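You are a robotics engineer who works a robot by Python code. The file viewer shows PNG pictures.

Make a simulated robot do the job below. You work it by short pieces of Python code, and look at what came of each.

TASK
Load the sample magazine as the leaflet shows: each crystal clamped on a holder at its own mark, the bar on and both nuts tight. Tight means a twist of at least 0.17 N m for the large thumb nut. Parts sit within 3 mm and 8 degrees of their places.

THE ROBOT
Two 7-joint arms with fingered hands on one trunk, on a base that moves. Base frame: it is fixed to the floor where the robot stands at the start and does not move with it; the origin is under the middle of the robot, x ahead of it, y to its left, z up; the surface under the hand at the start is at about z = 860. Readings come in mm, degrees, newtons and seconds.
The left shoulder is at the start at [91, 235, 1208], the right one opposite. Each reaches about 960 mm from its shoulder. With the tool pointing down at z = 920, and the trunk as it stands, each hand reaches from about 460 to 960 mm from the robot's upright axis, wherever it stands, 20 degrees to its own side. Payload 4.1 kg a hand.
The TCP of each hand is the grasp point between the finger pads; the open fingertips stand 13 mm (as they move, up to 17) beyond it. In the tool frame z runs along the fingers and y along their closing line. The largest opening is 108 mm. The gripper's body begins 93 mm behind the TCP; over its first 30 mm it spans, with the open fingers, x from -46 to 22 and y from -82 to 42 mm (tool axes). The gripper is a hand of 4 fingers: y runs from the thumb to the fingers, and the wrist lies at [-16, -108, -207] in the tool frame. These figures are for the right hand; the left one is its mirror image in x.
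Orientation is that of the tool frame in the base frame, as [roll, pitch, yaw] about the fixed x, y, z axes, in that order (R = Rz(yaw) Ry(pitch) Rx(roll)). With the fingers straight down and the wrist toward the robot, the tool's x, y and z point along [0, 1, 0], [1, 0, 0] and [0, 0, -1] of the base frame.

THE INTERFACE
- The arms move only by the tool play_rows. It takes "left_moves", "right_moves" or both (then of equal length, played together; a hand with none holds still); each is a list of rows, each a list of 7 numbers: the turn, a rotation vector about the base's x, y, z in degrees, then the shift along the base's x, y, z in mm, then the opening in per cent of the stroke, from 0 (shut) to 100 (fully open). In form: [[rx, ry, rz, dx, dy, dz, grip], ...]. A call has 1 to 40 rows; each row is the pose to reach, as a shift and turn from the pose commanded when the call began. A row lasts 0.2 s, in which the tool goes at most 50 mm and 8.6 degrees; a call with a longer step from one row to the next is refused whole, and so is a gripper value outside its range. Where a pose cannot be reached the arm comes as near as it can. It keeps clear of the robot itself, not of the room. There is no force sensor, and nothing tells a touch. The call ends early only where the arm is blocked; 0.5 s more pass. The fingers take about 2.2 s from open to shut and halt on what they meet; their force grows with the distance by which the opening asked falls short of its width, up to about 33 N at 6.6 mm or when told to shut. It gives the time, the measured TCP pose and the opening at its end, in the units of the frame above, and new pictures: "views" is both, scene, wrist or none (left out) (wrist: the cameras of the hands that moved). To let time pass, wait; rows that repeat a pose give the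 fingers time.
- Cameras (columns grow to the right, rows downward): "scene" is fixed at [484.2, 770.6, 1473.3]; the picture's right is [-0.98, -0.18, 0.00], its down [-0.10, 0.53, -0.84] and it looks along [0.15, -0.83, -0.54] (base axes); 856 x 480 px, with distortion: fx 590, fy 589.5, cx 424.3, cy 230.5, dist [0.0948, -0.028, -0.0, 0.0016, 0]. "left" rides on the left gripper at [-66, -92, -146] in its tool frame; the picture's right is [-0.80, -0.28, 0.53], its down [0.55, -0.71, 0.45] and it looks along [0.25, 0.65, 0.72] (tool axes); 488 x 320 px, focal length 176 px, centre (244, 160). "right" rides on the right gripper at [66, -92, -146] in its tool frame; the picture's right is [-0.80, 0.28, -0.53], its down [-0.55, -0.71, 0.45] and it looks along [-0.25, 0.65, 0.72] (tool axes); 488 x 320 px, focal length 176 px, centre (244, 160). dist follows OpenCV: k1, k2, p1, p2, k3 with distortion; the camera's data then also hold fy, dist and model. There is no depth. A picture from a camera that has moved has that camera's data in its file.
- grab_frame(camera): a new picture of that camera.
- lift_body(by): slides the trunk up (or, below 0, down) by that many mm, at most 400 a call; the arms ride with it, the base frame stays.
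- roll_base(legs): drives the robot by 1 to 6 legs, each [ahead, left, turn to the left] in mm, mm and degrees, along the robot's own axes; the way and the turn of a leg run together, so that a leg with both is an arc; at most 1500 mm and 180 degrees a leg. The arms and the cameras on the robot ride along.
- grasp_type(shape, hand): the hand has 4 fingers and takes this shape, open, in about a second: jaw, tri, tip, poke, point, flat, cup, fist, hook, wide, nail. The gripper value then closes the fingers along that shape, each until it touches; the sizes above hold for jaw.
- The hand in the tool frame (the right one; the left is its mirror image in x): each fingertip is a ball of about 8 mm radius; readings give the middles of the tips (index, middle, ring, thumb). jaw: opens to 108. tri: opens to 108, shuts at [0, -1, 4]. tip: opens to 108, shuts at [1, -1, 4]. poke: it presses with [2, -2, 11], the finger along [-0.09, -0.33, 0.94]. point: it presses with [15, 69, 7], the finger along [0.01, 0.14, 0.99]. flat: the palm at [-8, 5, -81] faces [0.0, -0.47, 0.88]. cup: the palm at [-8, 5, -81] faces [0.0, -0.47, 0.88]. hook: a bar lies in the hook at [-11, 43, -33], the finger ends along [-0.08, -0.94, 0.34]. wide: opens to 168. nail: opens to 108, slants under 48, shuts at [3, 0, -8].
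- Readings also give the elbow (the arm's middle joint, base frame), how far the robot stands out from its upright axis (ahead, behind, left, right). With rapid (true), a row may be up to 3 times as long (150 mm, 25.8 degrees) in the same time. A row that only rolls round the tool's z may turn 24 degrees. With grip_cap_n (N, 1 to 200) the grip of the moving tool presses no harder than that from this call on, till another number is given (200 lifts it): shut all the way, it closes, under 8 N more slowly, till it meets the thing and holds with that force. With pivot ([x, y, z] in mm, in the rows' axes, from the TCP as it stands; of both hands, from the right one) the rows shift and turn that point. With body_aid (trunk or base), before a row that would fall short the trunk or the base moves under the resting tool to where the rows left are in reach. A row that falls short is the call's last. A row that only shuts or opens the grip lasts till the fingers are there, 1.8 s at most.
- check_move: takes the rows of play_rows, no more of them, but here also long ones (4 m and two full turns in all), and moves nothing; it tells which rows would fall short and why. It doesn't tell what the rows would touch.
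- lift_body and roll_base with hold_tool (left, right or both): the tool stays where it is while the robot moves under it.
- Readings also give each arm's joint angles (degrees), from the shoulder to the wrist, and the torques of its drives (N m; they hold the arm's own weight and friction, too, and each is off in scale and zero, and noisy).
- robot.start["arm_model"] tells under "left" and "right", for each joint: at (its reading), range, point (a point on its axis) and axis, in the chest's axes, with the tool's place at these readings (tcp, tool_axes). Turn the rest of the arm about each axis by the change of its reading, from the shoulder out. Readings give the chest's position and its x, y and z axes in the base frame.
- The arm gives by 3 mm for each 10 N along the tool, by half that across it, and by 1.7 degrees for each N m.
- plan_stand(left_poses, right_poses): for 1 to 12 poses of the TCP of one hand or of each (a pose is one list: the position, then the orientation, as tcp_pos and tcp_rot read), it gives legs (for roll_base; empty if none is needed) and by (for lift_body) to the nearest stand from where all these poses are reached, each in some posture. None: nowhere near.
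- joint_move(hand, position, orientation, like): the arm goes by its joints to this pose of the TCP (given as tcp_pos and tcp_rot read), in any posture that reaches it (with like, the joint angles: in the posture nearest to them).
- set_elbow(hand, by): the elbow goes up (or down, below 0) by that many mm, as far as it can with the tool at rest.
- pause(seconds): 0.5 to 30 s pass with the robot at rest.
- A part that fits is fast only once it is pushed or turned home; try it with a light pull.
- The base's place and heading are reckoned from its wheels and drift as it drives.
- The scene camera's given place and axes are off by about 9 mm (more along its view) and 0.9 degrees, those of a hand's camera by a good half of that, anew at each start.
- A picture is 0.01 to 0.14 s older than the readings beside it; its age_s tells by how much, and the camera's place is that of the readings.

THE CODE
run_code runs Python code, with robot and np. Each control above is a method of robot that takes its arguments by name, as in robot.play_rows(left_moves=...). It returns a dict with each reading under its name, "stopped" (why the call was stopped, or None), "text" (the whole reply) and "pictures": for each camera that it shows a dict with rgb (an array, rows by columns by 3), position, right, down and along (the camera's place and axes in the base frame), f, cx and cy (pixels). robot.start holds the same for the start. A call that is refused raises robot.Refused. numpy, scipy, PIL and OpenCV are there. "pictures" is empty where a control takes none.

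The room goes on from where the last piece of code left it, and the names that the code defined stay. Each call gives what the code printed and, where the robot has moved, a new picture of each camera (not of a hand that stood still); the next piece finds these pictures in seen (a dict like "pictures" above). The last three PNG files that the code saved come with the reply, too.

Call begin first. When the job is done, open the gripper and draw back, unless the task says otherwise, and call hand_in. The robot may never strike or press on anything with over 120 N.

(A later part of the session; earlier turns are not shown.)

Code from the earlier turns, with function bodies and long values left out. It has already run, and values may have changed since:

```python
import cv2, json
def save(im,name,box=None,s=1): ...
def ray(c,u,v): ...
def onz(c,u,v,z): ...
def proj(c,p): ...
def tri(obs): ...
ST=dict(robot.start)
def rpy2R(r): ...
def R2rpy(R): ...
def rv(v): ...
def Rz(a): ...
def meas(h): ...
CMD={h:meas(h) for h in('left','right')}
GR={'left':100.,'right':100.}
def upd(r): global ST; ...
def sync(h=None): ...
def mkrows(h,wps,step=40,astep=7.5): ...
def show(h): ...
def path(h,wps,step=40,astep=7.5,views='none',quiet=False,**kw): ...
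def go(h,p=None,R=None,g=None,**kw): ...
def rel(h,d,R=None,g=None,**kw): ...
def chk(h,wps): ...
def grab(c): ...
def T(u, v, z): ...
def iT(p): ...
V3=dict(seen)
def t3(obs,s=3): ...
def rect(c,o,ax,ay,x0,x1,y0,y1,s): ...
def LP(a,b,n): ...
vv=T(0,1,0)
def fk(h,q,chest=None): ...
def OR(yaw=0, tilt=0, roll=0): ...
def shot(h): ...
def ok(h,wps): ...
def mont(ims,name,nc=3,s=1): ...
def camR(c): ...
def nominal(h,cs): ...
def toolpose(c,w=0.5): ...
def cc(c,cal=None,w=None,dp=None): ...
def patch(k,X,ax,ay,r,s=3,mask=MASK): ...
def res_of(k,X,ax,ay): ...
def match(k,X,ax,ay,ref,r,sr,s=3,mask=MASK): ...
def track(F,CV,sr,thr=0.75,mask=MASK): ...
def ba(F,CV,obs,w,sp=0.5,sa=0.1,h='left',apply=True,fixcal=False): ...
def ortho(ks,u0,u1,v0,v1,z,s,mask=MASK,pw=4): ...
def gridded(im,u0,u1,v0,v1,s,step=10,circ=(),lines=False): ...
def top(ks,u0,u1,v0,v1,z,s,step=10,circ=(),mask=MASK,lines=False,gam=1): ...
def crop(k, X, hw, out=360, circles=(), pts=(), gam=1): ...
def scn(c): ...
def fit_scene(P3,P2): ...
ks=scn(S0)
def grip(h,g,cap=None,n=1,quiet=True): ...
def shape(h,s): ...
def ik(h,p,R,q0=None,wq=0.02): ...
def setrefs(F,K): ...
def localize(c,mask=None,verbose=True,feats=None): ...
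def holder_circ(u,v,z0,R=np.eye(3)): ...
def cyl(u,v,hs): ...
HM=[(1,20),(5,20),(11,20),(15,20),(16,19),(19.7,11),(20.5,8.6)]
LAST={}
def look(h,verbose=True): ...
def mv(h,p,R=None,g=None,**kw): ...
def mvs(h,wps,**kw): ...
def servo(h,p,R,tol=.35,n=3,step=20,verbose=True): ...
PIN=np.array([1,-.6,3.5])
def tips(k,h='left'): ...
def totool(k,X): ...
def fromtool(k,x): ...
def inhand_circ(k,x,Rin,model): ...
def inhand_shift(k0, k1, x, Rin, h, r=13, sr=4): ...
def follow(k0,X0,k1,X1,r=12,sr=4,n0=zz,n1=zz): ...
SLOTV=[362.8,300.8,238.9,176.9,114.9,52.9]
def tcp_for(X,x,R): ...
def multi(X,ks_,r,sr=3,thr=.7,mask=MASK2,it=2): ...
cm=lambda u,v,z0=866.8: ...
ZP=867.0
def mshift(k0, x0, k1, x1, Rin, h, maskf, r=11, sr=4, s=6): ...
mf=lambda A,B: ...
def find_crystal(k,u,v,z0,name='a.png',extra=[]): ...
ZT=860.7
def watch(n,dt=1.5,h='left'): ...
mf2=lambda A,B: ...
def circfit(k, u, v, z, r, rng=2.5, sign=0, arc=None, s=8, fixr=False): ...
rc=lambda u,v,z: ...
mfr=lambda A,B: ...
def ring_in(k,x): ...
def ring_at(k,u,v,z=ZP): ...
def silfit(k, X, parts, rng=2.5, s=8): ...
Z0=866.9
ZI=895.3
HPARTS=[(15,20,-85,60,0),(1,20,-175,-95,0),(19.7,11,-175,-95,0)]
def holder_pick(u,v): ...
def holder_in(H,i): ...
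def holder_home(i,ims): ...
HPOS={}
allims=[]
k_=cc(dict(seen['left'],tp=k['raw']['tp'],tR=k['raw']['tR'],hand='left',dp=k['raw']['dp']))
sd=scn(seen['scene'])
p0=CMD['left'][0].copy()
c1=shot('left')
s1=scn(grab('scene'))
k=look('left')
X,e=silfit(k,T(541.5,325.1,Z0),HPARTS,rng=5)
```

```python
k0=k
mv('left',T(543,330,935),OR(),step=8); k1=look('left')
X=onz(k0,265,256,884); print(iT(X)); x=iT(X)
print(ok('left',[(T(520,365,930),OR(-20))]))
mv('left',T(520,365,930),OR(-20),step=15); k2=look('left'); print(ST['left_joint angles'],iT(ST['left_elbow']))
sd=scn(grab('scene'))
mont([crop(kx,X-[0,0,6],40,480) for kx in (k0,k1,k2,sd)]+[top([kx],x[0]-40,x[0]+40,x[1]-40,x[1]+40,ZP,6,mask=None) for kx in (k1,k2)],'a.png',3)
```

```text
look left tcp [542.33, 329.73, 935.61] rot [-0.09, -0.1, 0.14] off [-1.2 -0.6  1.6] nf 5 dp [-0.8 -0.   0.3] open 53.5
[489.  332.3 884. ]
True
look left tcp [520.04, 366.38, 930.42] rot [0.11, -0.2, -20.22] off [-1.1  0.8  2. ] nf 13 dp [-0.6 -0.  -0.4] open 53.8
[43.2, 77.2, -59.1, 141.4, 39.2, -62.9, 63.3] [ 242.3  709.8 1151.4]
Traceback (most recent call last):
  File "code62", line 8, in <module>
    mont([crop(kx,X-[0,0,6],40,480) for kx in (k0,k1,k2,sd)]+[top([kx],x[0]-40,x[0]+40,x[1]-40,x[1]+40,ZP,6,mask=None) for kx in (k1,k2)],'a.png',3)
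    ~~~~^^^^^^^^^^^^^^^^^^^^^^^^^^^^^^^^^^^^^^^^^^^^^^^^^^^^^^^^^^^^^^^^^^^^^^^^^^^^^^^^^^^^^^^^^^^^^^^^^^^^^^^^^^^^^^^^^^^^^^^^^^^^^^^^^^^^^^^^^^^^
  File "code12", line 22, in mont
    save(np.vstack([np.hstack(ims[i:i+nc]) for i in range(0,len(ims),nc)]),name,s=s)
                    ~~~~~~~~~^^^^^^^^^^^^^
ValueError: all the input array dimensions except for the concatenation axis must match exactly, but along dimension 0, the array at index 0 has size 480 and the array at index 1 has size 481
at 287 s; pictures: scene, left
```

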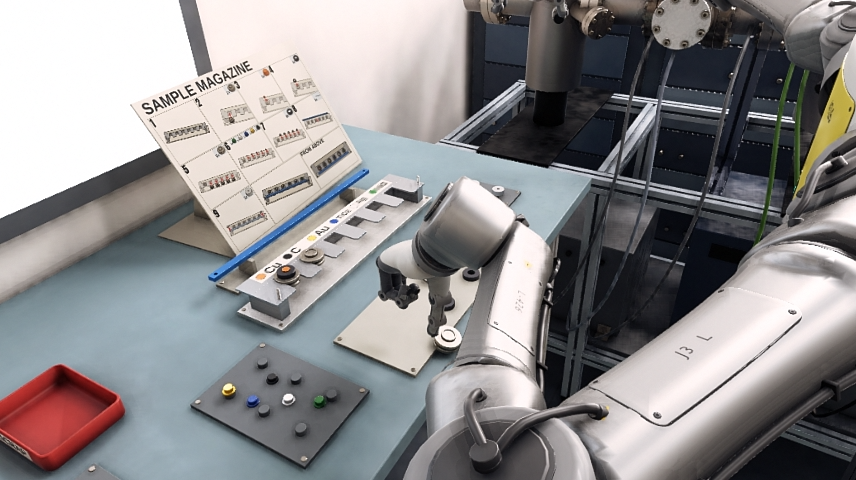

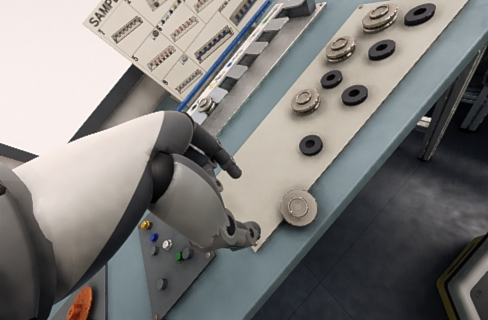

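```python
def mont(ims,name,nc=3,s=1):
    ims=[(i['rgb'] if isinstance(i,dict) else i) for i in ims]; h,w=ims[0].shape[:2]
    ims=[i if i.shape[:2]==(h,w) else cv2.resize(i,(w,h)) for i in ims]
    while len(ims)%nc: ims.append(np.zeros_like(ims[0]))
    save(np.vstack([np.hstack(ims[i:i+nc]) for i in range(0,len(ims),nc)]),name,s=s)
Bp,e=tri([(k0,265,256),(k2,297.5,206.5),(sd,448,336)]); print(iT(Bp),e)
Rt=rv(-14*vv); C=Bp-Rt[:,2]*20; print(iT(C))
hc=[(C+Rt[:,2]*h,r,Rt) for h,r in HM]
mont([crop(kx,Bp-[0,0,6],36,480,hc) for kx in (k0,k1,k2,sd)]+[top([kx],460,540,292,372,ZP,6,mask=None) for kx in (k2,)]+[top([kx],440,520,292,372,ZT,6,mask=None) for kx in (k2,)],'a.png',3)
```

```text
[490.6 336.6 876.8] [array([-0.9,  0.4]), array([ 1.1, -0.5]), array([-0.5,  0.1])]
[495.5 336.6 857.3]
at 287 s; pictures: a.png
```

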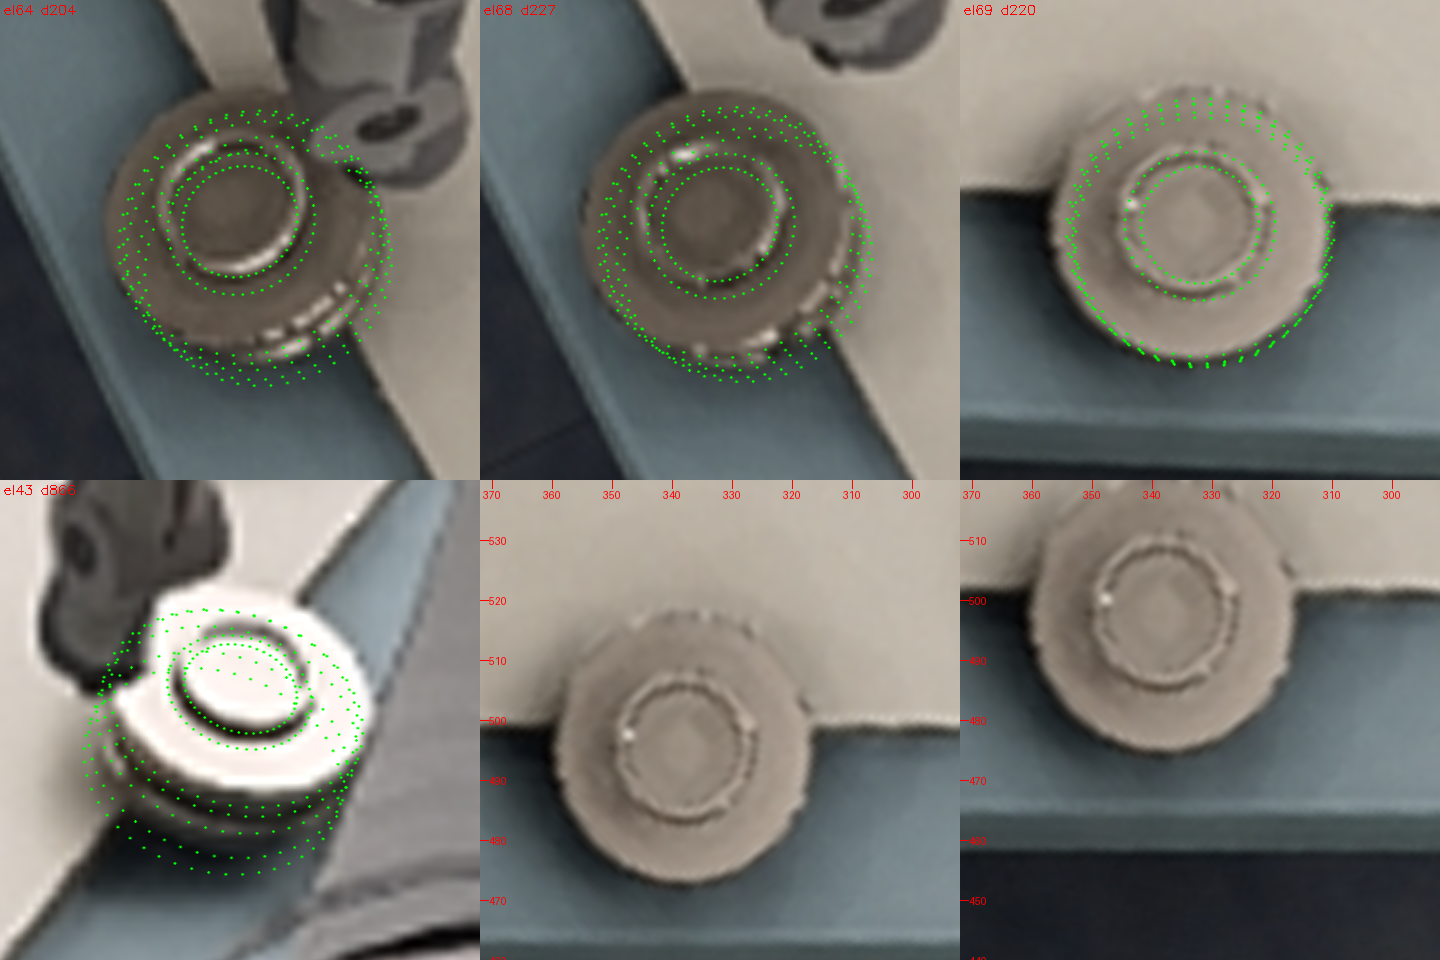

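```python
Rt=rv(-15.5*vv); C=T(495,337.3,865.8); hc=[(C+Rt[:,2]*h,r,Rt) for h,r in HM]
mont([crop(kx,C+[0,0,12],36,480,hc) for kx in (k0,k2,sd)],'a.png',3)
TH49=np.array([2.5,-34.6,3.1]); Rp=OR(0,10)
for dz in (0,80,150):
    for u,z in ((457,900),(457,874),(510,880)):
        q,e=ik('left',tcp_for(T(u,337,z-dz),TH49,Rp),Rp); print(dz,u,z,q,round(e,1))
# what stands to the right
fl,e=tri([(scn(V3['scene']),683,22),(V3['right'],378,305)]); print(iT(fl),e, iT(ST['right_elbow']), iT(meas('right')[0]))
```

```text
0 457 900 [   9.6   16.1  -23.4  143.    -4.3 -103.5   29.2] 0.1
0 457 874 [ 16.1  45.5 -44.2 143.    2.6 -92.6  63.4] 0.1
0 510 880 [ 36.7  60.4 -62.9 137.1  11.1 -82.2  83.5] 0.0
80 457 900 [ 25.5  58.1 -66.2 137.6  -2.6 -81.1  84.4] 0.0
80 457 874 [ 23.2  56.7 -66.7 134.   -5.7 -78.2  84.5] 0.0
80 510 880 [ 29.   55.6 -65.1 128.    0.9 -74.9  83.1] 0.0
150 457 900 [ 19.8  54.1 -67.5 127.7 -10.3 -73.2  85.1] 0.0
150 457 874 [ 18.1  52.6 -67.8 123.6 -12.8 -70.1  85.8] 0.0
150 510 880 [ 23.8  51.2 -66.3 118.2  -6.5 -67.4  84. ] 0.0
[ 473.  -417.1 1174.4] [array([-51.1, -16.4]), array([ -1.7, 119.4])] [ 316.  -415.1 1238.8] [ 600.7 -178.2 1208.8]
at 287 s; pictures: a.png
```

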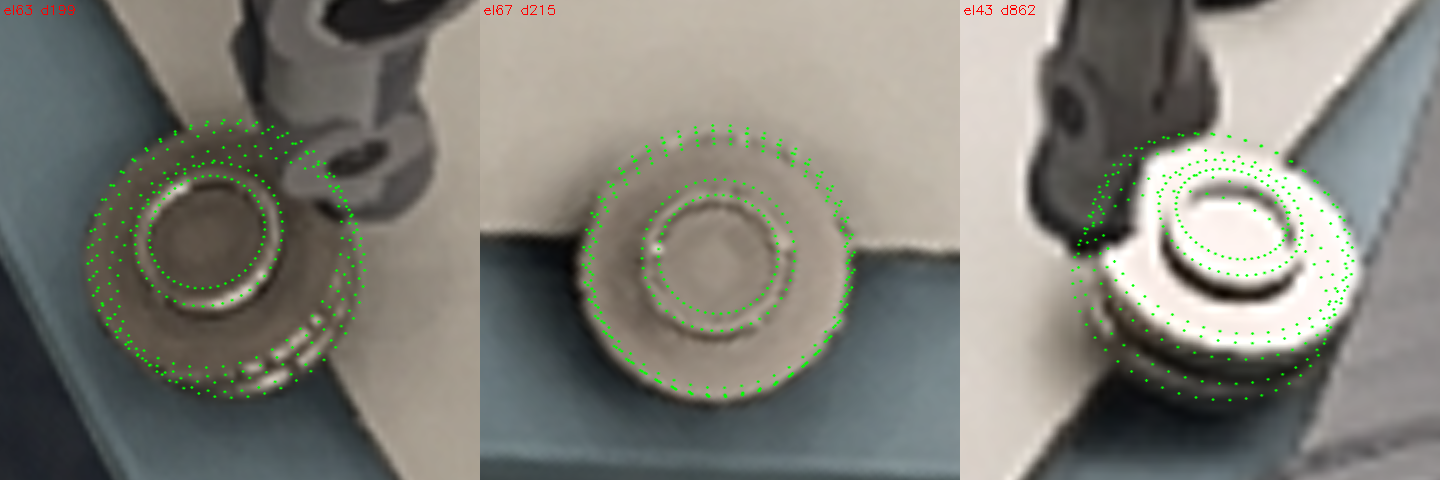

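```python
r=upd(robot.lift_body(by=80)); print(r['stopped'],ST['left_tcp_pos'],ST['right_tcp_pos'],ST['chest position']); sync(); 
k=look('left')
W=[(tcp_for(T(456,337.5,925),TH49,Rp),Rp)]
if ok('left',W+[(tcp_for(T(456,337.5,875),TH49,Rp),Rp)]):
    mvs('left',W,step=25); k=look('left'); print(ST['left_joint angles'],iT(ST['left_elbow']))
    k1=servo('left',tcp_for(T(456,337.5,895),TH49,Rp),Rp,n=1,step=10)
    k2=servo('left',tcp_for(T(456,337.5,876),TH49,Rp),Rp,n=1,step=5); print([iT(t) for t in tips(k2)])
    C=T(494.3,337.5,865.6); hc=[(C+Rt[:,2]*h,r,Rt) for h,r in HM]
    mont([crop(kx,C+[0,0,12],50,600,hc) for kx in (k1,k2)],'a.png',2)
```

```text
None [615.1, 166.3, 1008.5] [503.9, -372.9, 1288.1] [48.2, 117.9, 1273.4]
look left tcp [521.4, 366.52, 1008.75] rot [-0.04, -0.16, -20.13] off [ 0.3 -0.1  0.2] nf 18 dp [-0.3 -0.3 -0.2] open 53.8
look left tcp [488.39, 333.49, 935.69] rot [0.12, -9.95, 0.16] off [-0.9 -1.6  1.9] nf 11 dp [-0.7 -0.1  0.5] open 53.8
[28.2, 59.8, -66.5, 141.7, -0.3, -84.6, 85.4] [ 230.8  668.8 1095.1]
 servo err [-0.64, 0.18, -1.69] ang [0.24, 0.11, 0.0] nf 8
 servo err [0.14, -0.05, 0.09] ang [-0.2, 0.11, 0.05] nf 5
[array([523.4, 334.8, 887.2]), array([477. , 345.1, 934.6]), array([470.7, 362.1, 942.7]), array([455.3, 337.4, 876.6])]
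at 293 s; pictures: scene, right, left, a.png
```

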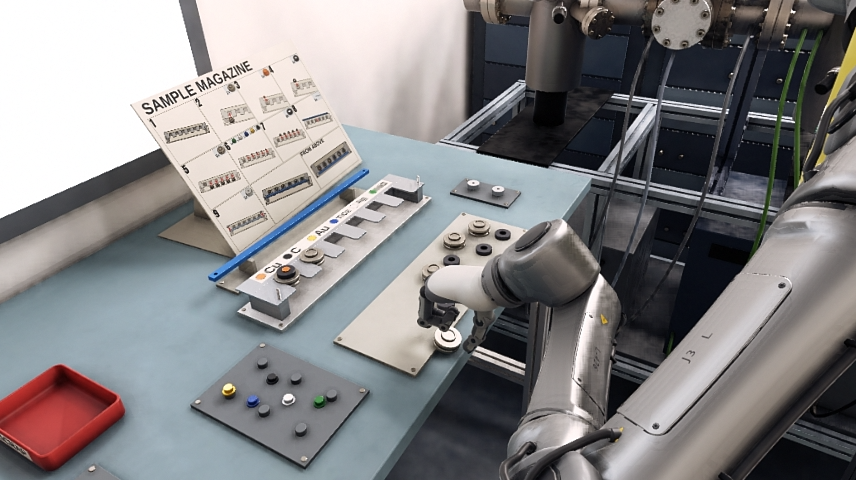

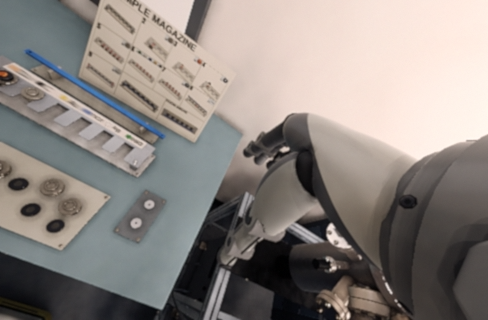

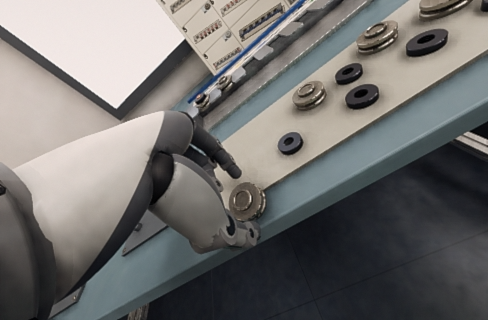

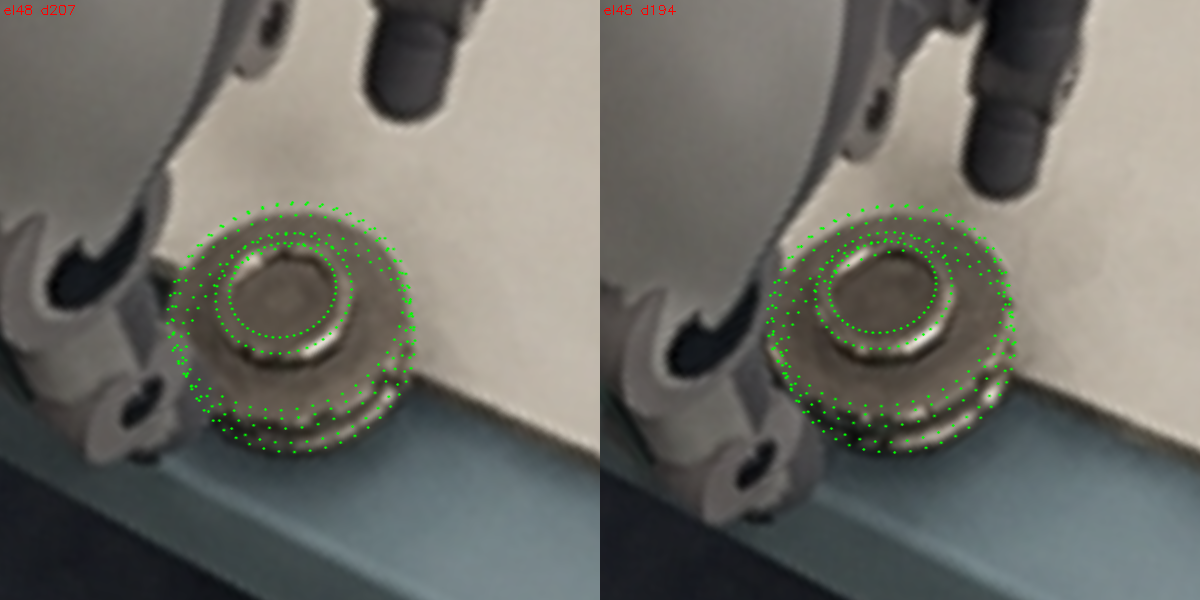

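```python
tf=lambda u,z,v=337.3:(tcp_for(T(u,v,z),TH49,Rp),Rp,None,3)
mvs('left',[tf(462,873),tf(470,874.5),tf(478,877)]); k1=look('left')
mvs('left',[tf(486,878.5),tf(496,879)]); k2=look('left')
mont([crop(kx,T(510,337,880),50,600) for kx in (k1,k2)],'a.png',2)
```

```text
look left tcp [512.85, 335.43, 887.05] rot [0.03, -10.35, -0.04] off [-0.1 -0.9  1.3] nf 5 dp [-0.1 -0.1 -0.2] open 54.1
look left tcp [529.28, 334.71, 887.91] rot [-0.24, -9.82, -0.0] off [-0.3 -1.   1.1] nf 5 dp [ 0.1 -0.   0.6] open 53.9
at 297 s; pictures: scene, left, a.png
```

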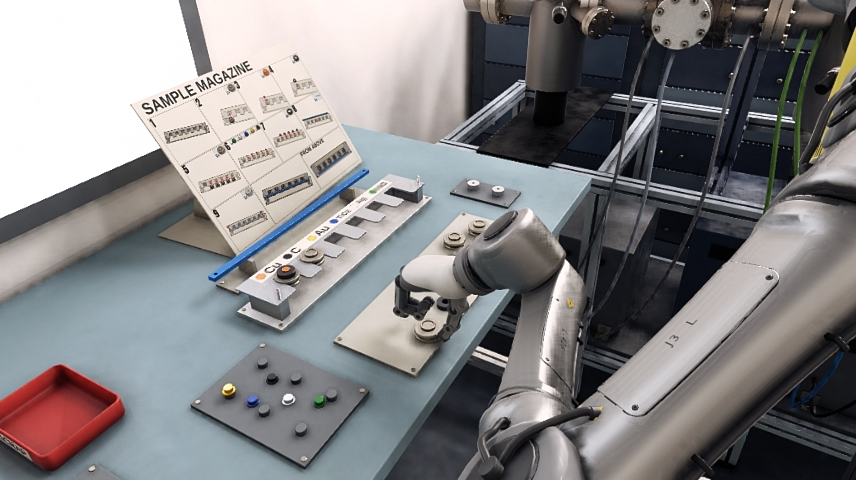

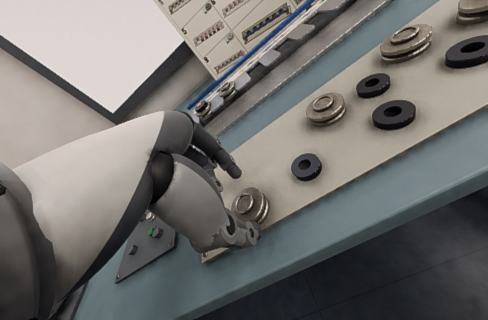

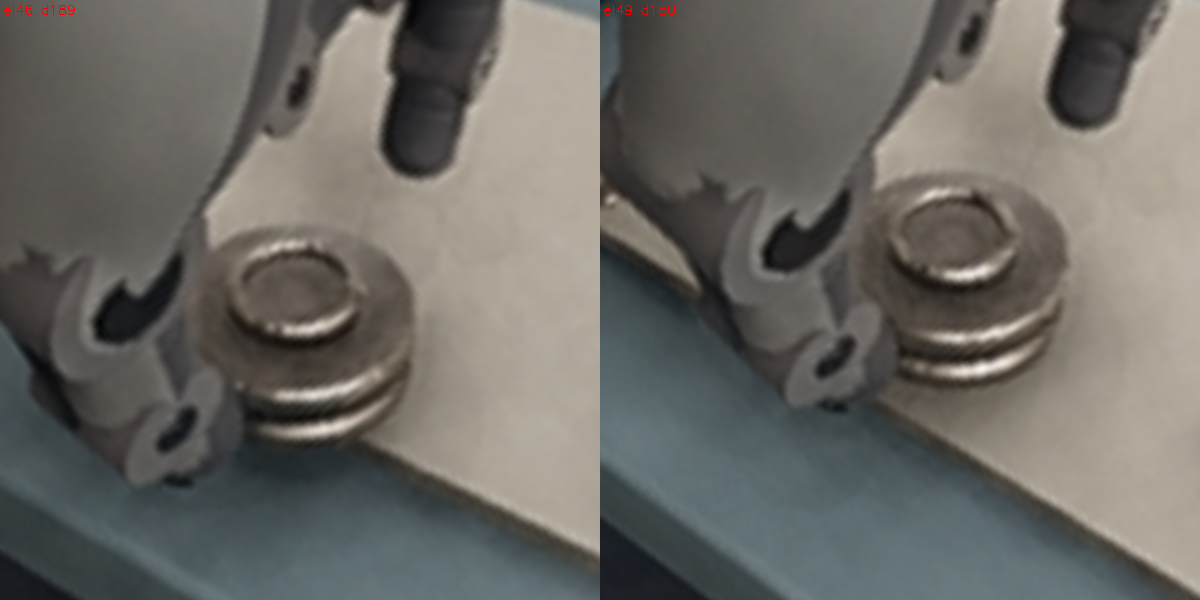

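```python
tf=lambda u,z,v=336.5:(tcp_for(T(u,v,z),TH49,Rp),Rp,None,5)
mvs('left',[tf(540,879),tf(535,881),tf(535,905)]); 
mv('left',T(568,338,908),OR()); k=look('left'); X,e=silfit(k,T(568,336,Z0),HPARTS,rng=5); print(iT(X),e)
def holder_pick(u,v,hover=True):
    R=OR(); Hc=T(u,v,Z0)
    if hover: mv('left',T(u+5,v+12,935),R); look('left',False)
    if ST['left_shape']!='tip': shape('left','tip')
    if GR['left']!=47: grip('left',47,cap=10)
    k=servo('left',Hc+[0,0,38]-R@PIN,R,n=1,verbose=False)
    X,e=silfit(k,Hc,HPARTS); print('holder',iT(X),round(e,2)); assert np.linalg.norm(X-Hc)<2.5 and e<.35
    Hc=X; im0=crop(k,Hc+[0,0,12],30,360,[(Hc+[0,0,h],r) for h,r in HM])
    servo('left',Hc+[0,0,20]-R@PIN,R,step=8,n=1,verbose=False)
    ka=servo('left',Hc+[0,0,11.2]-R@PIN,R,step=5,n=2,tol=.6)
    grip('left',0,cap=10,n=2,quiet=False); kb=look('left')
    x=totool(kb,Hc); x[2]=(x[2]+totool(ka,Hc)[2])/2; Rin=kb['tR'].T
    X,e=silfit(kb,fromtool(kb,x),[(15,20,-95,-55,0),(1,20,-175,-95,0),(19.7,11,-175,-95,0)]); x=totool(kb,X)
    ims=[im0,crop(kb,Hc+[0,0,12],30,360,inhand_circ(kb,x,Rin,HM))]
    rel('left',[0,0,4],step=4,quiet=True); upd(robot.pause(seconds=1.5)); kc=look('left',False); sh=inhand_shift(kb,kc,x,Rin,20); print('low',x,sh,ST['left_opening'])
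    H=dict(x=x,Rin=Rin,kb=kb,kc=kc,sh=sh,ims=ims,ok=False)
    if sh is not None and np.linalg.norm(sh[0])<1.6:
        rel('left',[0,0,32],step=8,quiet=True); kc=look('left'); sh=inhand_shift(kb,kc,x,Rin,20); print('in hand',sh,ST['left_opening'])
        if sh is not None: H.update(sh=sh,kc=kc,x1=x+np.array(sh[0]),ok=np.linalg.norm(sh[0])<1.8)
    ims.append(crop(kc,fromtool(kc,x)+[0,0,12],30,360,inhand_circ(kc,x,Rin,HM)))
    return H
mont([crop(k,X+[0,0,12],35,480,[(X+[0,0,h],r) for h,r in HM])],'a.png',1)
```

```text
look left tcp [568.15, 338.0, 907.96] rot [0.14, 0.23, -0.0] off [-0.2 -1.   1.1] nf 3 dp [0.2 0.1 0. ] open 53.9
[565.8 333.2 866.9] 0.23797554662863263
at 301 s; pictures: scene, left, a.png
```

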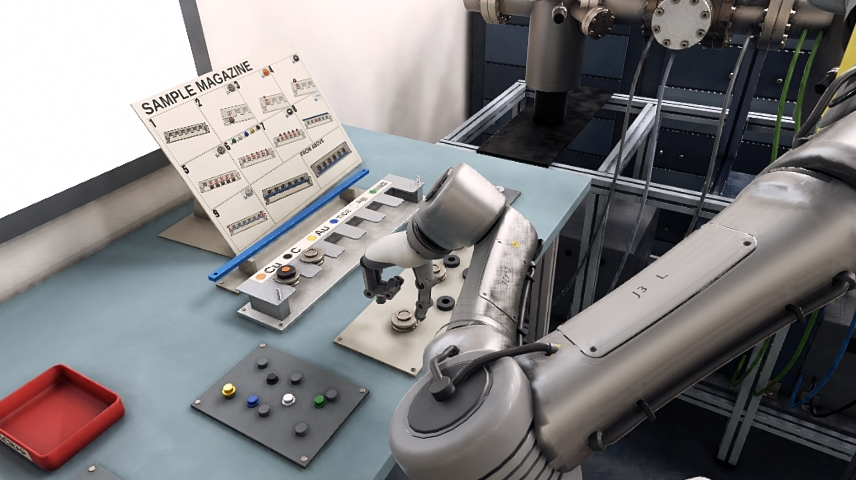

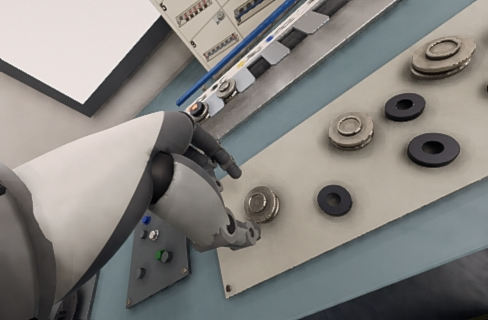

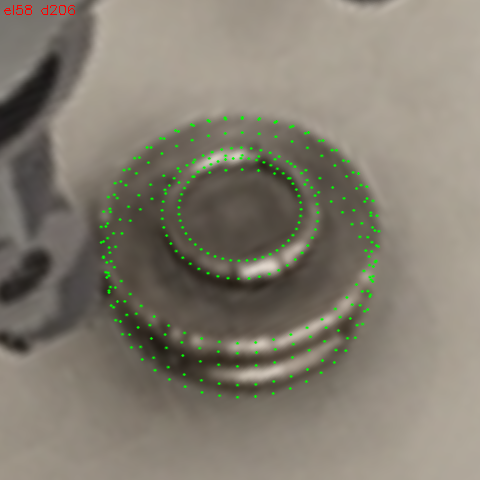

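```python
H=holder_pick(565.8,333.2,hover=False); print(H['ok'],ST['left_fingertips'])
sd=scn(grab('scene')); kc=H['kc']
mont(H['ims']+[crop(sd,fromtool(kc,H['x'])+[0,0,12],30,360,inhand_circ(kc,H['x'],H['Rin'],HM))],'a.png',2,s=1.6)
```

```text
holder [565.6 333.5 866.9] 0.1
 servo err [-0.6, -2.42, 0.51] ang [-0.35, 0.18, -0.0] nf 1
 servo err [-0.54, 0.86, -0.17] ang [0.37, -0.11, 0.01] nf 1
grip 0 33.9 [[0.0, 24.0, 4.1], [9.1, -4.2, -59.0], [27.3, -6.6, -67.2], [2.0, -26.3, 2.9]]
look left tcp [565.61, 333.25, 881.37] rot [0.4, -0.03, 0.01] off [-0.5 -1.6  0.8] nf 1 dp [0. 0. 0.] open 33.9
low [-0.6 -0.9 14.5] ([-0.07, -0.54, -0.0], 0.96) 33.8
look left tcp [566.08, 333.51, 917.71] rot [0.46, -0.09, -0.02] off [-0.1 -1.4  1.2] nf 4 dp [0.1 0.1 0. ] open 33.7
in hand ([-0.36, -0.68, -0.0], 0.94) 33.7
True [[0.0, 24.0, 4.1], [8.7, -1.8, -62.4], [26.9, -3.8, -71.2], [2.0, -26.3, 2.9]]
at 310 s; pictures: scene, left, a.png
```

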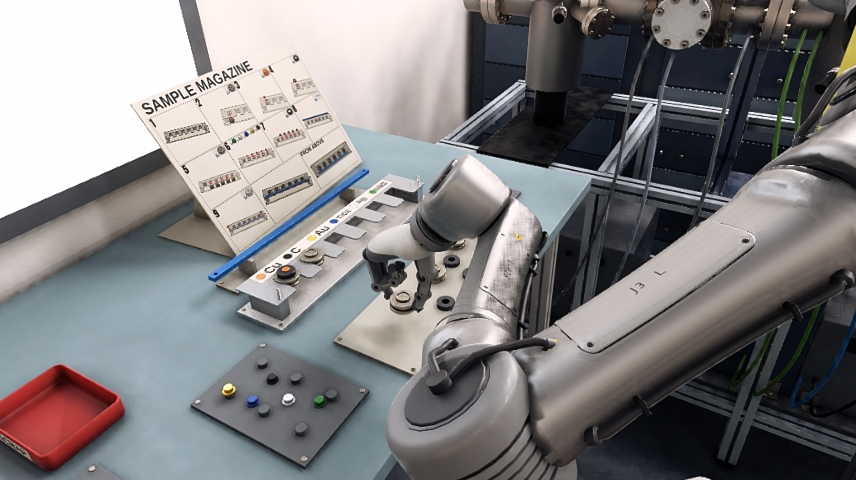

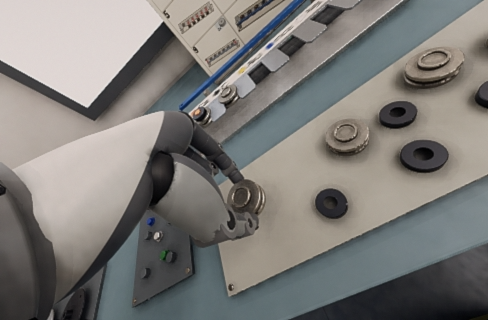

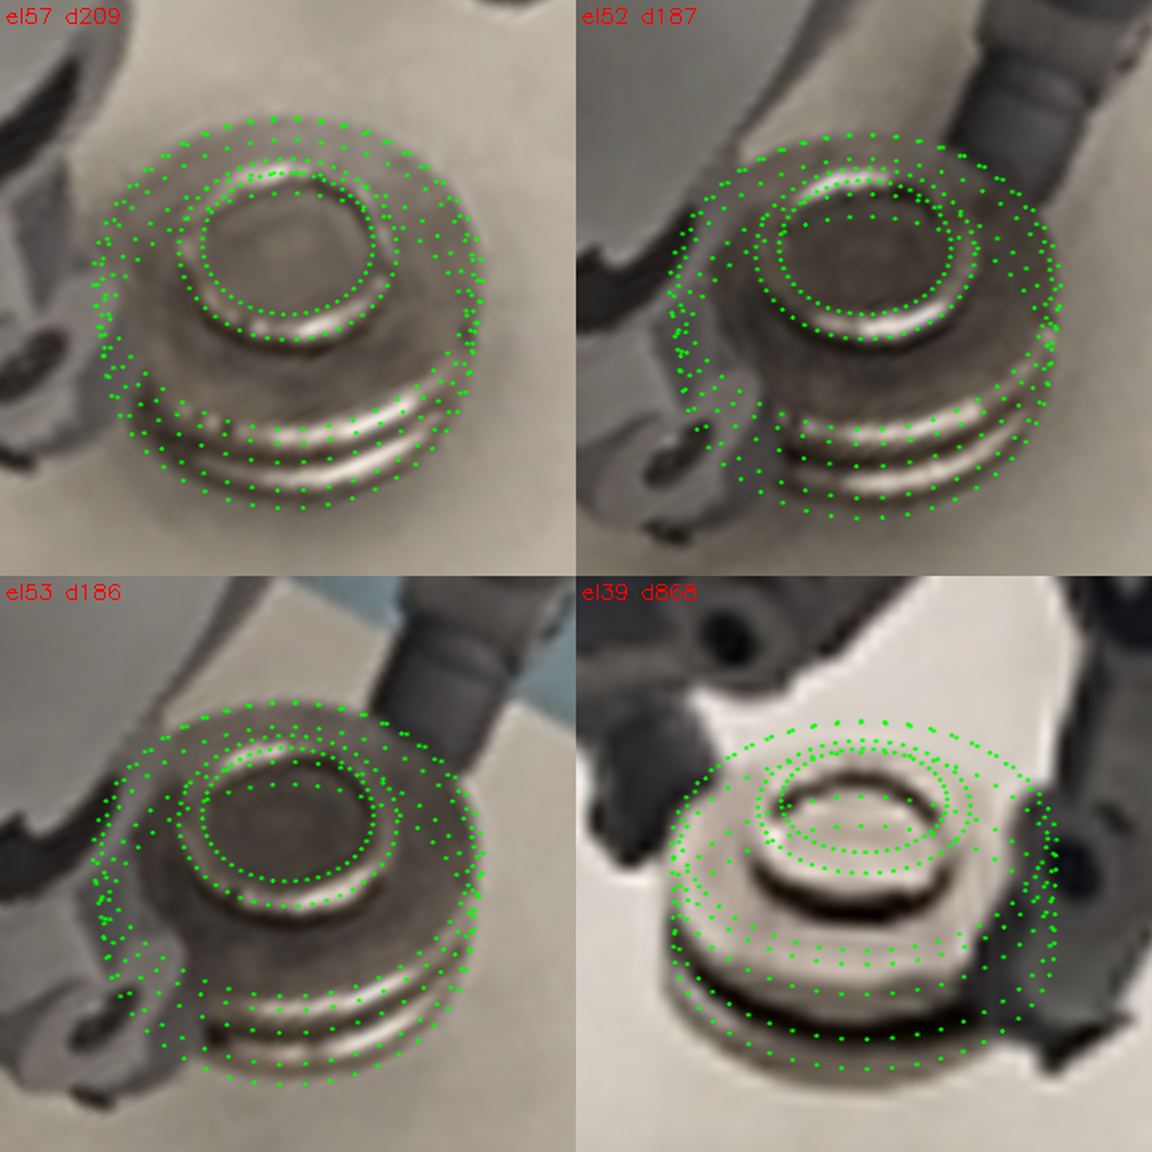

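```python
def holder3d(H,k,s):
    B1=fromtool(k,H['x']+H['Rin'][:,2]*20); B0=fromtool(H['kb'],H['x']+H['Rin'][:,2]*20)
    o1=follow(H['kb'],B0,k,B1); res=[]
    for (u,v) in ((599.2,370.8),(598.7,305.4),(544.3,322.7)):
        o2=follow(ks,T(u,v,886.9),s,B1,sr=5)
        if o1 and o2 and o2[3]>.7:
            Y,e=tri([o1[:3],o2[:3]]); res.append(totool(k,Y)-H['Rin'][:,2]*20); print(res[-1].round(2),round(float(o2[3]),2),e)
    return np.mean(res,0) if res else None
print(H['x'],holder3d(H,kc,sd))
upd(robot.pause(seconds=2)); k=look('left'); print(inhand_shift(H['kb'],k,H['x'],H['Rin'],20),ST['left_opening'])
```

```text
[-0.1 -0.1 16. ] 0.82 [array([-0.2, -0.4]), array([0.2, 0.2])]
[-0.3 -0.5 15.6] 0.82 [array([-0.1, -0.2]), array([0.1, 0.1])]
[-0.5 -0.9 15.4] 0.9 [array([-0., -0.]), array([0., 0.])]
[-0.6 -0.9 14.5] [-0.3 -0.5 15.7]
look left tcp [566.23, 333.27, 917.95] rot [0.49, -0.1, 0.01] off [ 0.1 -1.6  1.4] nf 4 dp [ 0.  -0.   0.4] open 33.8
([-0.33, -0.7, -0.0], 0.92) 33.8
at 312 s; pictures: scene
```

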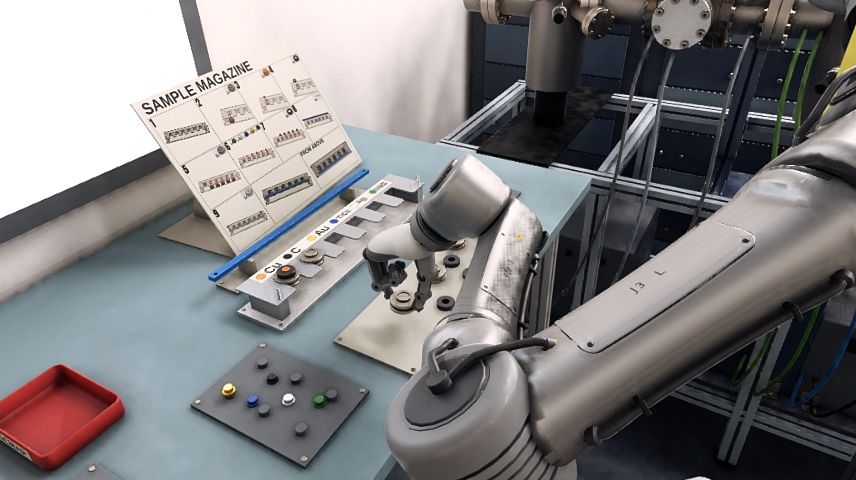

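```python
H['x1']=np.array([-.4,-.8,15.5]); H['ims']=[]
g=holder_in(H,2)
if g: HPOS[2]=holder_home(2,H['ims'])
mont(H['ims'],'a.png',3,s=1.3)
```

```text
servo err [0.01, 0.13, 0.38] ang [0.03, -0.09, -0.05] nf 13
718 ([-0.51, -1.22, -0.0], 0.87) 33.8
 servo err [-0.29, 0.21, -0.56] ang [0.06, -0.07, -0.07] nf 13
729 ([-0.3, -1.18, -0.0], 0.88) 33.8
 servo err [-0.55, -0.62, 0.16] ang [-0.46, 0.39, -0.06] nf 14
741 ([-0.46, -1.76, -0.0], 0.83) 33.8
 servo err [0.98, 0.8, 0.54] ang [0.33, 0.09, 0.22] nf 22
 servo err [-0.55, -0.28, -0.22] ang [-0.08, 0.14, 0.22] nf 22
seated at [764.7 237.9 894.8] 0.23
at 325 s; pictures: scene, left, a.png
```

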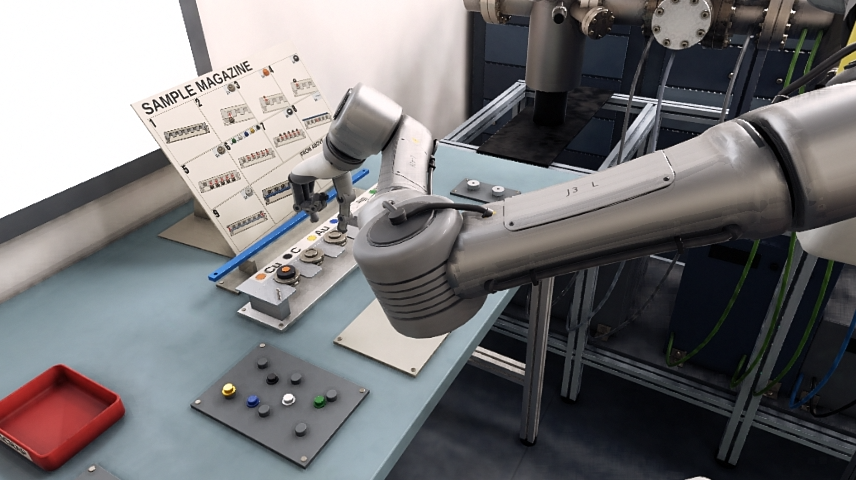

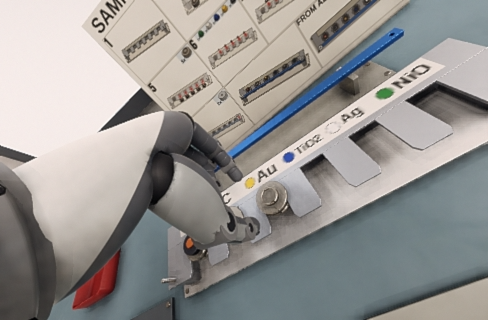

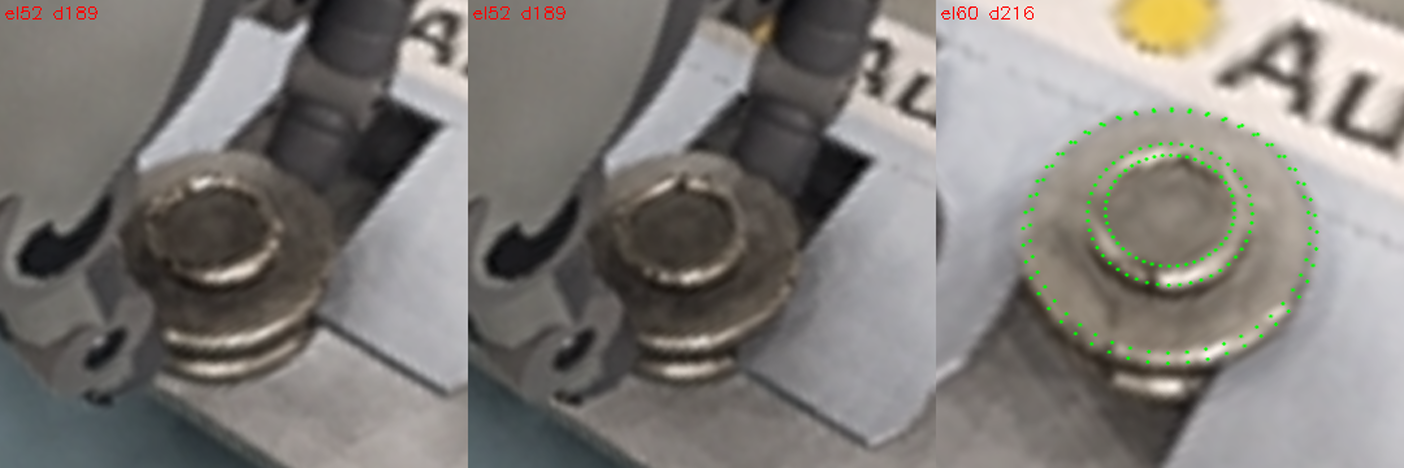

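```python
import inspect
def holder_pick(u,v,hover=True,cap=15):
    R=OR(); Hc=T(u,v,Z0)
    if hover: mv('left',T(u+5,v+12,935),R); look('left',False)
    if ST['left_shape']!='tip': shape('left','tip')
    if GR['left']!=47: grip('left',47,cap=cap)
    k=servo('left',Hc+[0,0,38]-R@PIN,R,n=1,verbose=False)
    X,e=silfit(k,Hc,HPARTS); print('holder',iT(X),round(e,2)); assert np.linalg.norm(X-Hc)<2.5 and e<.35
    Hc=X; im0=crop(k,Hc+[0,0,12],30,360,[(Hc+[0,0,h],r) for h,r in HM])
    servo('left',Hc+[0,0,20]-R@PIN,R,step=8,n=1,verbose=False)
    ka=servo('left',Hc+[0,0,11.0]-R@PIN,R,step=5,n=2,tol=.6)
    grip('left',0,cap=cap,n=2,quiet=False); kb=look('left')
    x=totool(kb,Hc); x[2]=(x[2]+totool(ka,Hc)[2])/2; Rin=kb['tR'].T
    X,e=silfit(kb,fromtool(kb,x),[(15,20,-95,-55,0),(1,20,-175,-95,0),(19.7,11,-175,-95,0)]); x=totool(kb,X)
    ims=[im0,crop(kb,Hc+[0,0,12],30,360,inhand_circ(kb,x,Rin,HM))]
    rel('left',[0,0,4],step=4,quiet=True); upd(robot.pause(seconds=1)); kc=look('left',False); sh=inhand_shift(kb,kc,x,Rin,20); print('low',x,sh,ST['left_opening'])
    H=dict(x=x,Rin=Rin,kb=kb,kc=kc,sh=sh,ims=ims,ok=False)
    if sh is not None and np.linalg.norm(sh[0])<1.6:
        rel('left',[0,0,32],step=8,quiet=True); kc=look('left'); sh=inhand_shift(kb,kc,x,Rin,20); print('in hand',sh,ST['left_opening'])
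        if sh is not None: H.update(sh=sh,kc=kc,x1=settle(x,sh),ok=np.linalg.norm(sh[0])<1.8)
    ims.append(crop(kc,fromtool(kc,x)+[0,0,12],30,360,inhand_circ(kc,x,Rin,HM)))
    return H
def settle(x,sh):
    d=-sh[0][1]/.63*.8; return x+np.array([sh[0][0]+.47*d,sh[0][1]+.63*d,d])
def holder_in(H,i):
    x1,Rin,kb=H['x1'],H['Rin'],H['kb']; Rh=Rin.T; v=SLOTV[i]-.2; ims=H['ims']
    mvs('left',[(tcp_for(T(685,v,ZI+7),x1,Rh),Rh,None,25),(tcp_for(T(708,v,ZI),x1,Rh),Rh,None,10)]); k=look('left',False)
    sh0=inhand_shift(kb,k,H['x'],Rin,20); print('mouth',sh0)
    if sh0 is None or np.linalg.norm(sh0[0])>2.5: ims.append(crop(k,fromtool(k,x1)+T(5,0,12),40,360)); return False
    x1=settle(H['x'],sh0)
    for u in (718,729,741):
        k=servo('left',tcp_for(T(u,v,ZI),x1,Rh),Rh,tol=.6,n=3 if u==718 else 1,step=4)
        sh=inhand_shift(kb,k,H['x'],Rin,20); Hn=fromtool(k,x1); print(u,sh,ST['left_opening'])
        if u>718: ims.append(crop(k,Hn+T(5,0,12),40,360))
        if sh is None or np.linalg.norm(np.array(sh[0])-sh0[0])>1.3 or iT(Hn)[0]<u-2: print('resistance'); ims.append(crop(k,Hn+T(5,0,12),40,360)); return False
    return True
def do_holder(u,v,i):
    assert ok('left',[(T(u+5,v+12,935),OR()),(T(u,v,881),OR()),(T(u,v,917),OR()),(T(741,SLOTV[i],910),OR()),(T(770,SLOTV[i],917),OR(0,12)),(T(760,SLOTV[i]+15,950),OR())])
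    H=holder_pick(u,v); print(ST['left_joint angles'],iT(ST['left_elbow']))
    g=H['ok'] and holder_in(H,i)
    if g: HPOS[i]=holder_home(i,H['ims'])
    return H,g
H,g=do_holder(583.3,210,3); mont(H['ims'],'a.png',3,s=1.2)
```

```text
holder [583.6 210.8 866.9] 0.19
 servo err [0.26, -0.4, -0.45] ang [0.05, 0.12, 0.19] nf 6
grip 0 35.7 [[-1.2, 23.0, 3.8], [8.6, -3.8, -59.7], [26.8, -7.2, -67.0], [1.9, -26.9, 3.0]]
look left tcp [584.55, 209.48, 880.98] rot [-0.05, 0.09, 0.19] off [-0.6 -2.2  0.9] nf 6 dp [-0.7 -0.3 -0.2] open 35.7
low [ 1.8 -1.3 14.1] ([-0.01, 0.01, -0.0], 0.96) 35.3
look left tcp [584.23, 209.56, 916.98] rot [-0.07, 0.09, 0.2] off [-0.9 -2.1  0.9] nf 11 dp [-0.2 -0.9  0.5] open 35.3
in hand ([0.11, 0.07, -0.0], 0.95) 35.3
[48.2, 39.9, -69.5, 120.5, 21.2, -88.8, 85.2] [ 367.1  545.4 1092.9]
mouth ([0.35, 0.16, -0.0], 0.84)
 servo err [-0.59, -0.38, 0.68] ang [-0.0, -0.2, 0.01] nf 15
 servo err [-0.47, 0.39, -0.09] ang [-0.05, 0.3, -0.02] nf 15
718 ([0.53, 0.26, -0.0], 0.89) 34.7
 servo err [0.17, -0.45, 0.24] ang [0.15, -0.14, 0.45] nf 14
729 ([0.25, 0.2, -0.0], 0.92) 34.7
 servo err [0.66, -0.44, 0.55] ang [-0.15, -0.06, 0.02] nf 13
741 ([0.21, 0.7, -0.0], 0.88) 33.2
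 servo err [-0.5, -0.48, -0.46] ang [0.14, 0.06, -0.19] nf 19
 servo err [-0.51, -0.21, -0.05] ang [0.12, 0.08, -0.19] nf 19
seated at [764.8 176.5 894.8] 0.43
at 348 s; pictures: scene, left, a.png
```

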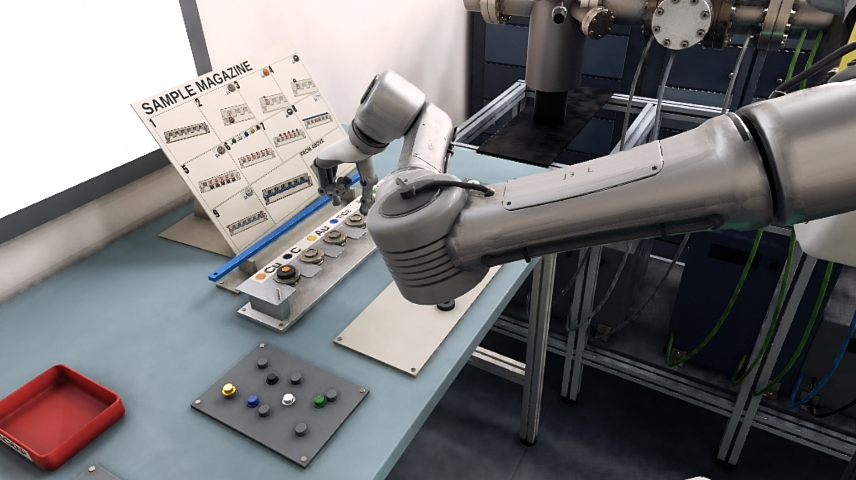

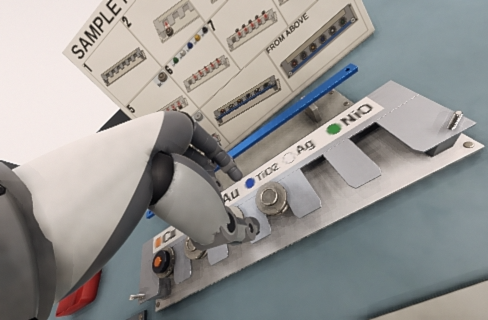

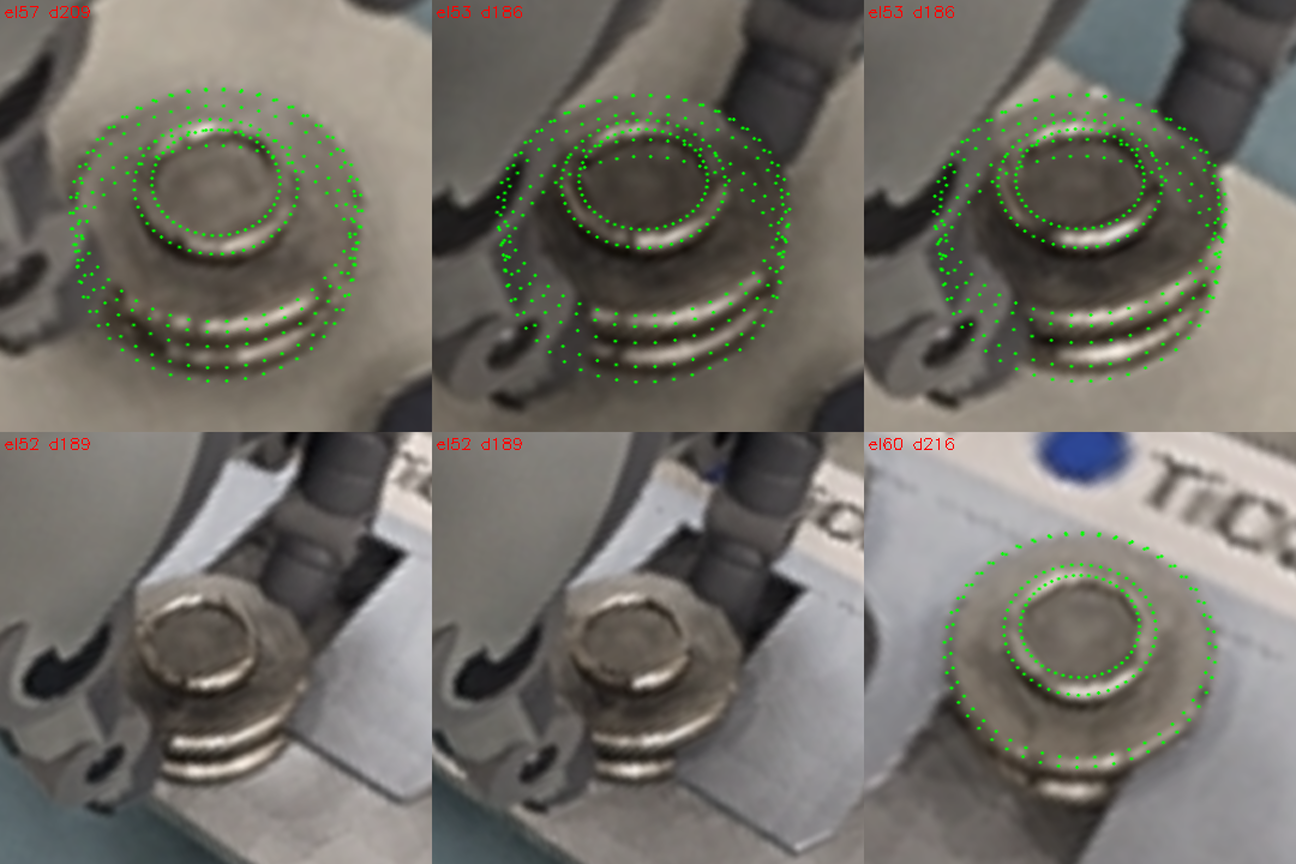

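```python
def holder_pick(u,v,hover=True,cap=15,yaw=0):
    R=OR(yaw); Hc=T(u,v,Z0)
    if hover: mv('left',T(u+5,v+12,935),R); look('left',False)
    if ST['left_shape']!='tip': shape('left','tip')
    if GR['left']!=47: grip('left',47,cap=cap)
    k=servo('left',Hc+[0,0,38]-R@PIN,R,n=1,verbose=False)
    X,e=silfit(k,Hc,HPARTS); print('holder',iT(X),round(e,2)); assert np.linalg.norm(X-Hc)<2.5 and e<.35
    Hc=X; im0=crop(k,Hc+[0,0,12],30,360,[(Hc+[0,0,h],r) for h,r in HM])
    servo('left',Hc+[0,0,20]-R@PIN,R,step=8,n=1,verbose=False)
    ka=servo('left',Hc+[0,0,11.0]-R@PIN,R,step=5,n=2,tol=.6)
    grip('left',0,cap=cap,n=2,quiet=False); kb=look('left')
    x=totool(kb,Hc); x[2]=(x[2]+totool(ka,Hc)[2])/2; Rin=(Rz(-yaw)@kb['tR']).T
    X,e=silfit(kb,fromtool(kb,x),[(15,20,-95,-55,0),(1,20,-175,-95,0),(19.7,11,-175,-95,0)]); x=totool(kb,X)
    ims=[im0,crop(kb,Hc+[0,0,12],30,360,inhand_circ(kb,x,Rin,HM))]
    rel('left',[0,0,4],step=4,quiet=True); upd(robot.pause(seconds=1)); kc=look('left',False); sh=inhand_shift(kb,kc,x,Rin,20); print('low',x,sh,ST['left_opening'])
    H=dict(x=x,Rin=Rin,kb=kb,kc=kc,sh=sh,ims=ims,ok=False)
    if sh is not None and np.linalg.norm(sh[0])<1.6:
        rel('left',[0,0,32],step=8,quiet=True); kc=look('left'); sh=inhand_shift(kb,kc,x,Rin,20); print('in hand',sh,ST['left_opening'])
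        if sh is not None: H.update(sh=sh,kc=kc,x1=settle(x,sh),ok=np.linalg.norm(sh[0])<1.8)
    ims.append(crop(kc,fromtool(kc,x)+[0,0,12],30,360,inhand_circ(kc,x,Rin,HM)))
    return H
def do_holder(u,v,i,yaw=0):
    assert ok('left',[(T(u+5,v+12,935),OR(yaw)),(T(u,v,881),OR(yaw)),(T(u,v,917),OR(yaw)),(T(741,SLOTV[i],910),OR()),(T(770,SLOTV[i],917),OR(0,12)),(T(760,SLOTV[i]+15,950),OR())])
    H=holder_pick(u,v,yaw=yaw); print(ST['left_joint angles'],iT(ST['left_elbow']))
    g=H['ok'] and holder_in(H,i)
    if g: HPOS[i]=holder_home(i,H['ims'])
    return H,g
H,g=do_holder(599.5,110,4,-25); mont(H['ims'],'a.png',3,s=1.2)
```

```text
holder [598.7 111.  866.9] 0.22
 servo err [0.55, -0.15, 0.86] ang [-0.26, -0.22, -0.16] nf 19
 servo err [-0.37, -0.38, -0.55] ang [0.21, 0.4, -0.16] nf 19
grip 0 34.8 [[-0.7, 24.2, 4.6], [8.7, -4.5, -59.4], [27.4, -7.5, -67.7], [2.5, -26.0, 3.8]]
look left tcp [598.12, 110.12, 880.71] rot [-0.03, 0.5, -25.16] off [-1.1 -0.5  0.6] nf 19 dp [ 0.3 -1.4 -0.6] open 34.8
low [ 0.   0.7 13.9] ([-0.05, 0.05, -0.0], 0.96) 35.1
look left tcp [598.81, 109.33, 916.42] rot [-0.05, 0.45, -25.12] off [-0.4 -1.3  0.3] nf 19 dp [ 0.2  0.6 -0.2] open 34.1
in hand ([-0.18, 0.03, 0.0], 0.95) 34.1
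[55.3, 33.0, -72.8, 111.8, 28.1, -73.2, 66.7] [ 403.1  494.6 1106.7]
mouth ([0.17, -0.74, 0.01], 0.69)
 servo err [-0.35, 0.87, -0.19] ang [-0.22, -0.21, 0.31] nf 18
 servo err [-0.84, -0.51, -0.02] ang [-0.13, 0.41, -0.24] nf 18
 servo err [0.06, 0.25, -0.38] ang [0.11, -0.28, -0.27] nf 19
718 ([1.28, -1.22, 0.01], 0.68) 33.8
 servo err [-3.48, -0.17, -0.52] ang [-0.04, 0.28, 0.35] nf 18
729 None 34.8
resistance
at 363 s; pictures: scene, left, a.png
```

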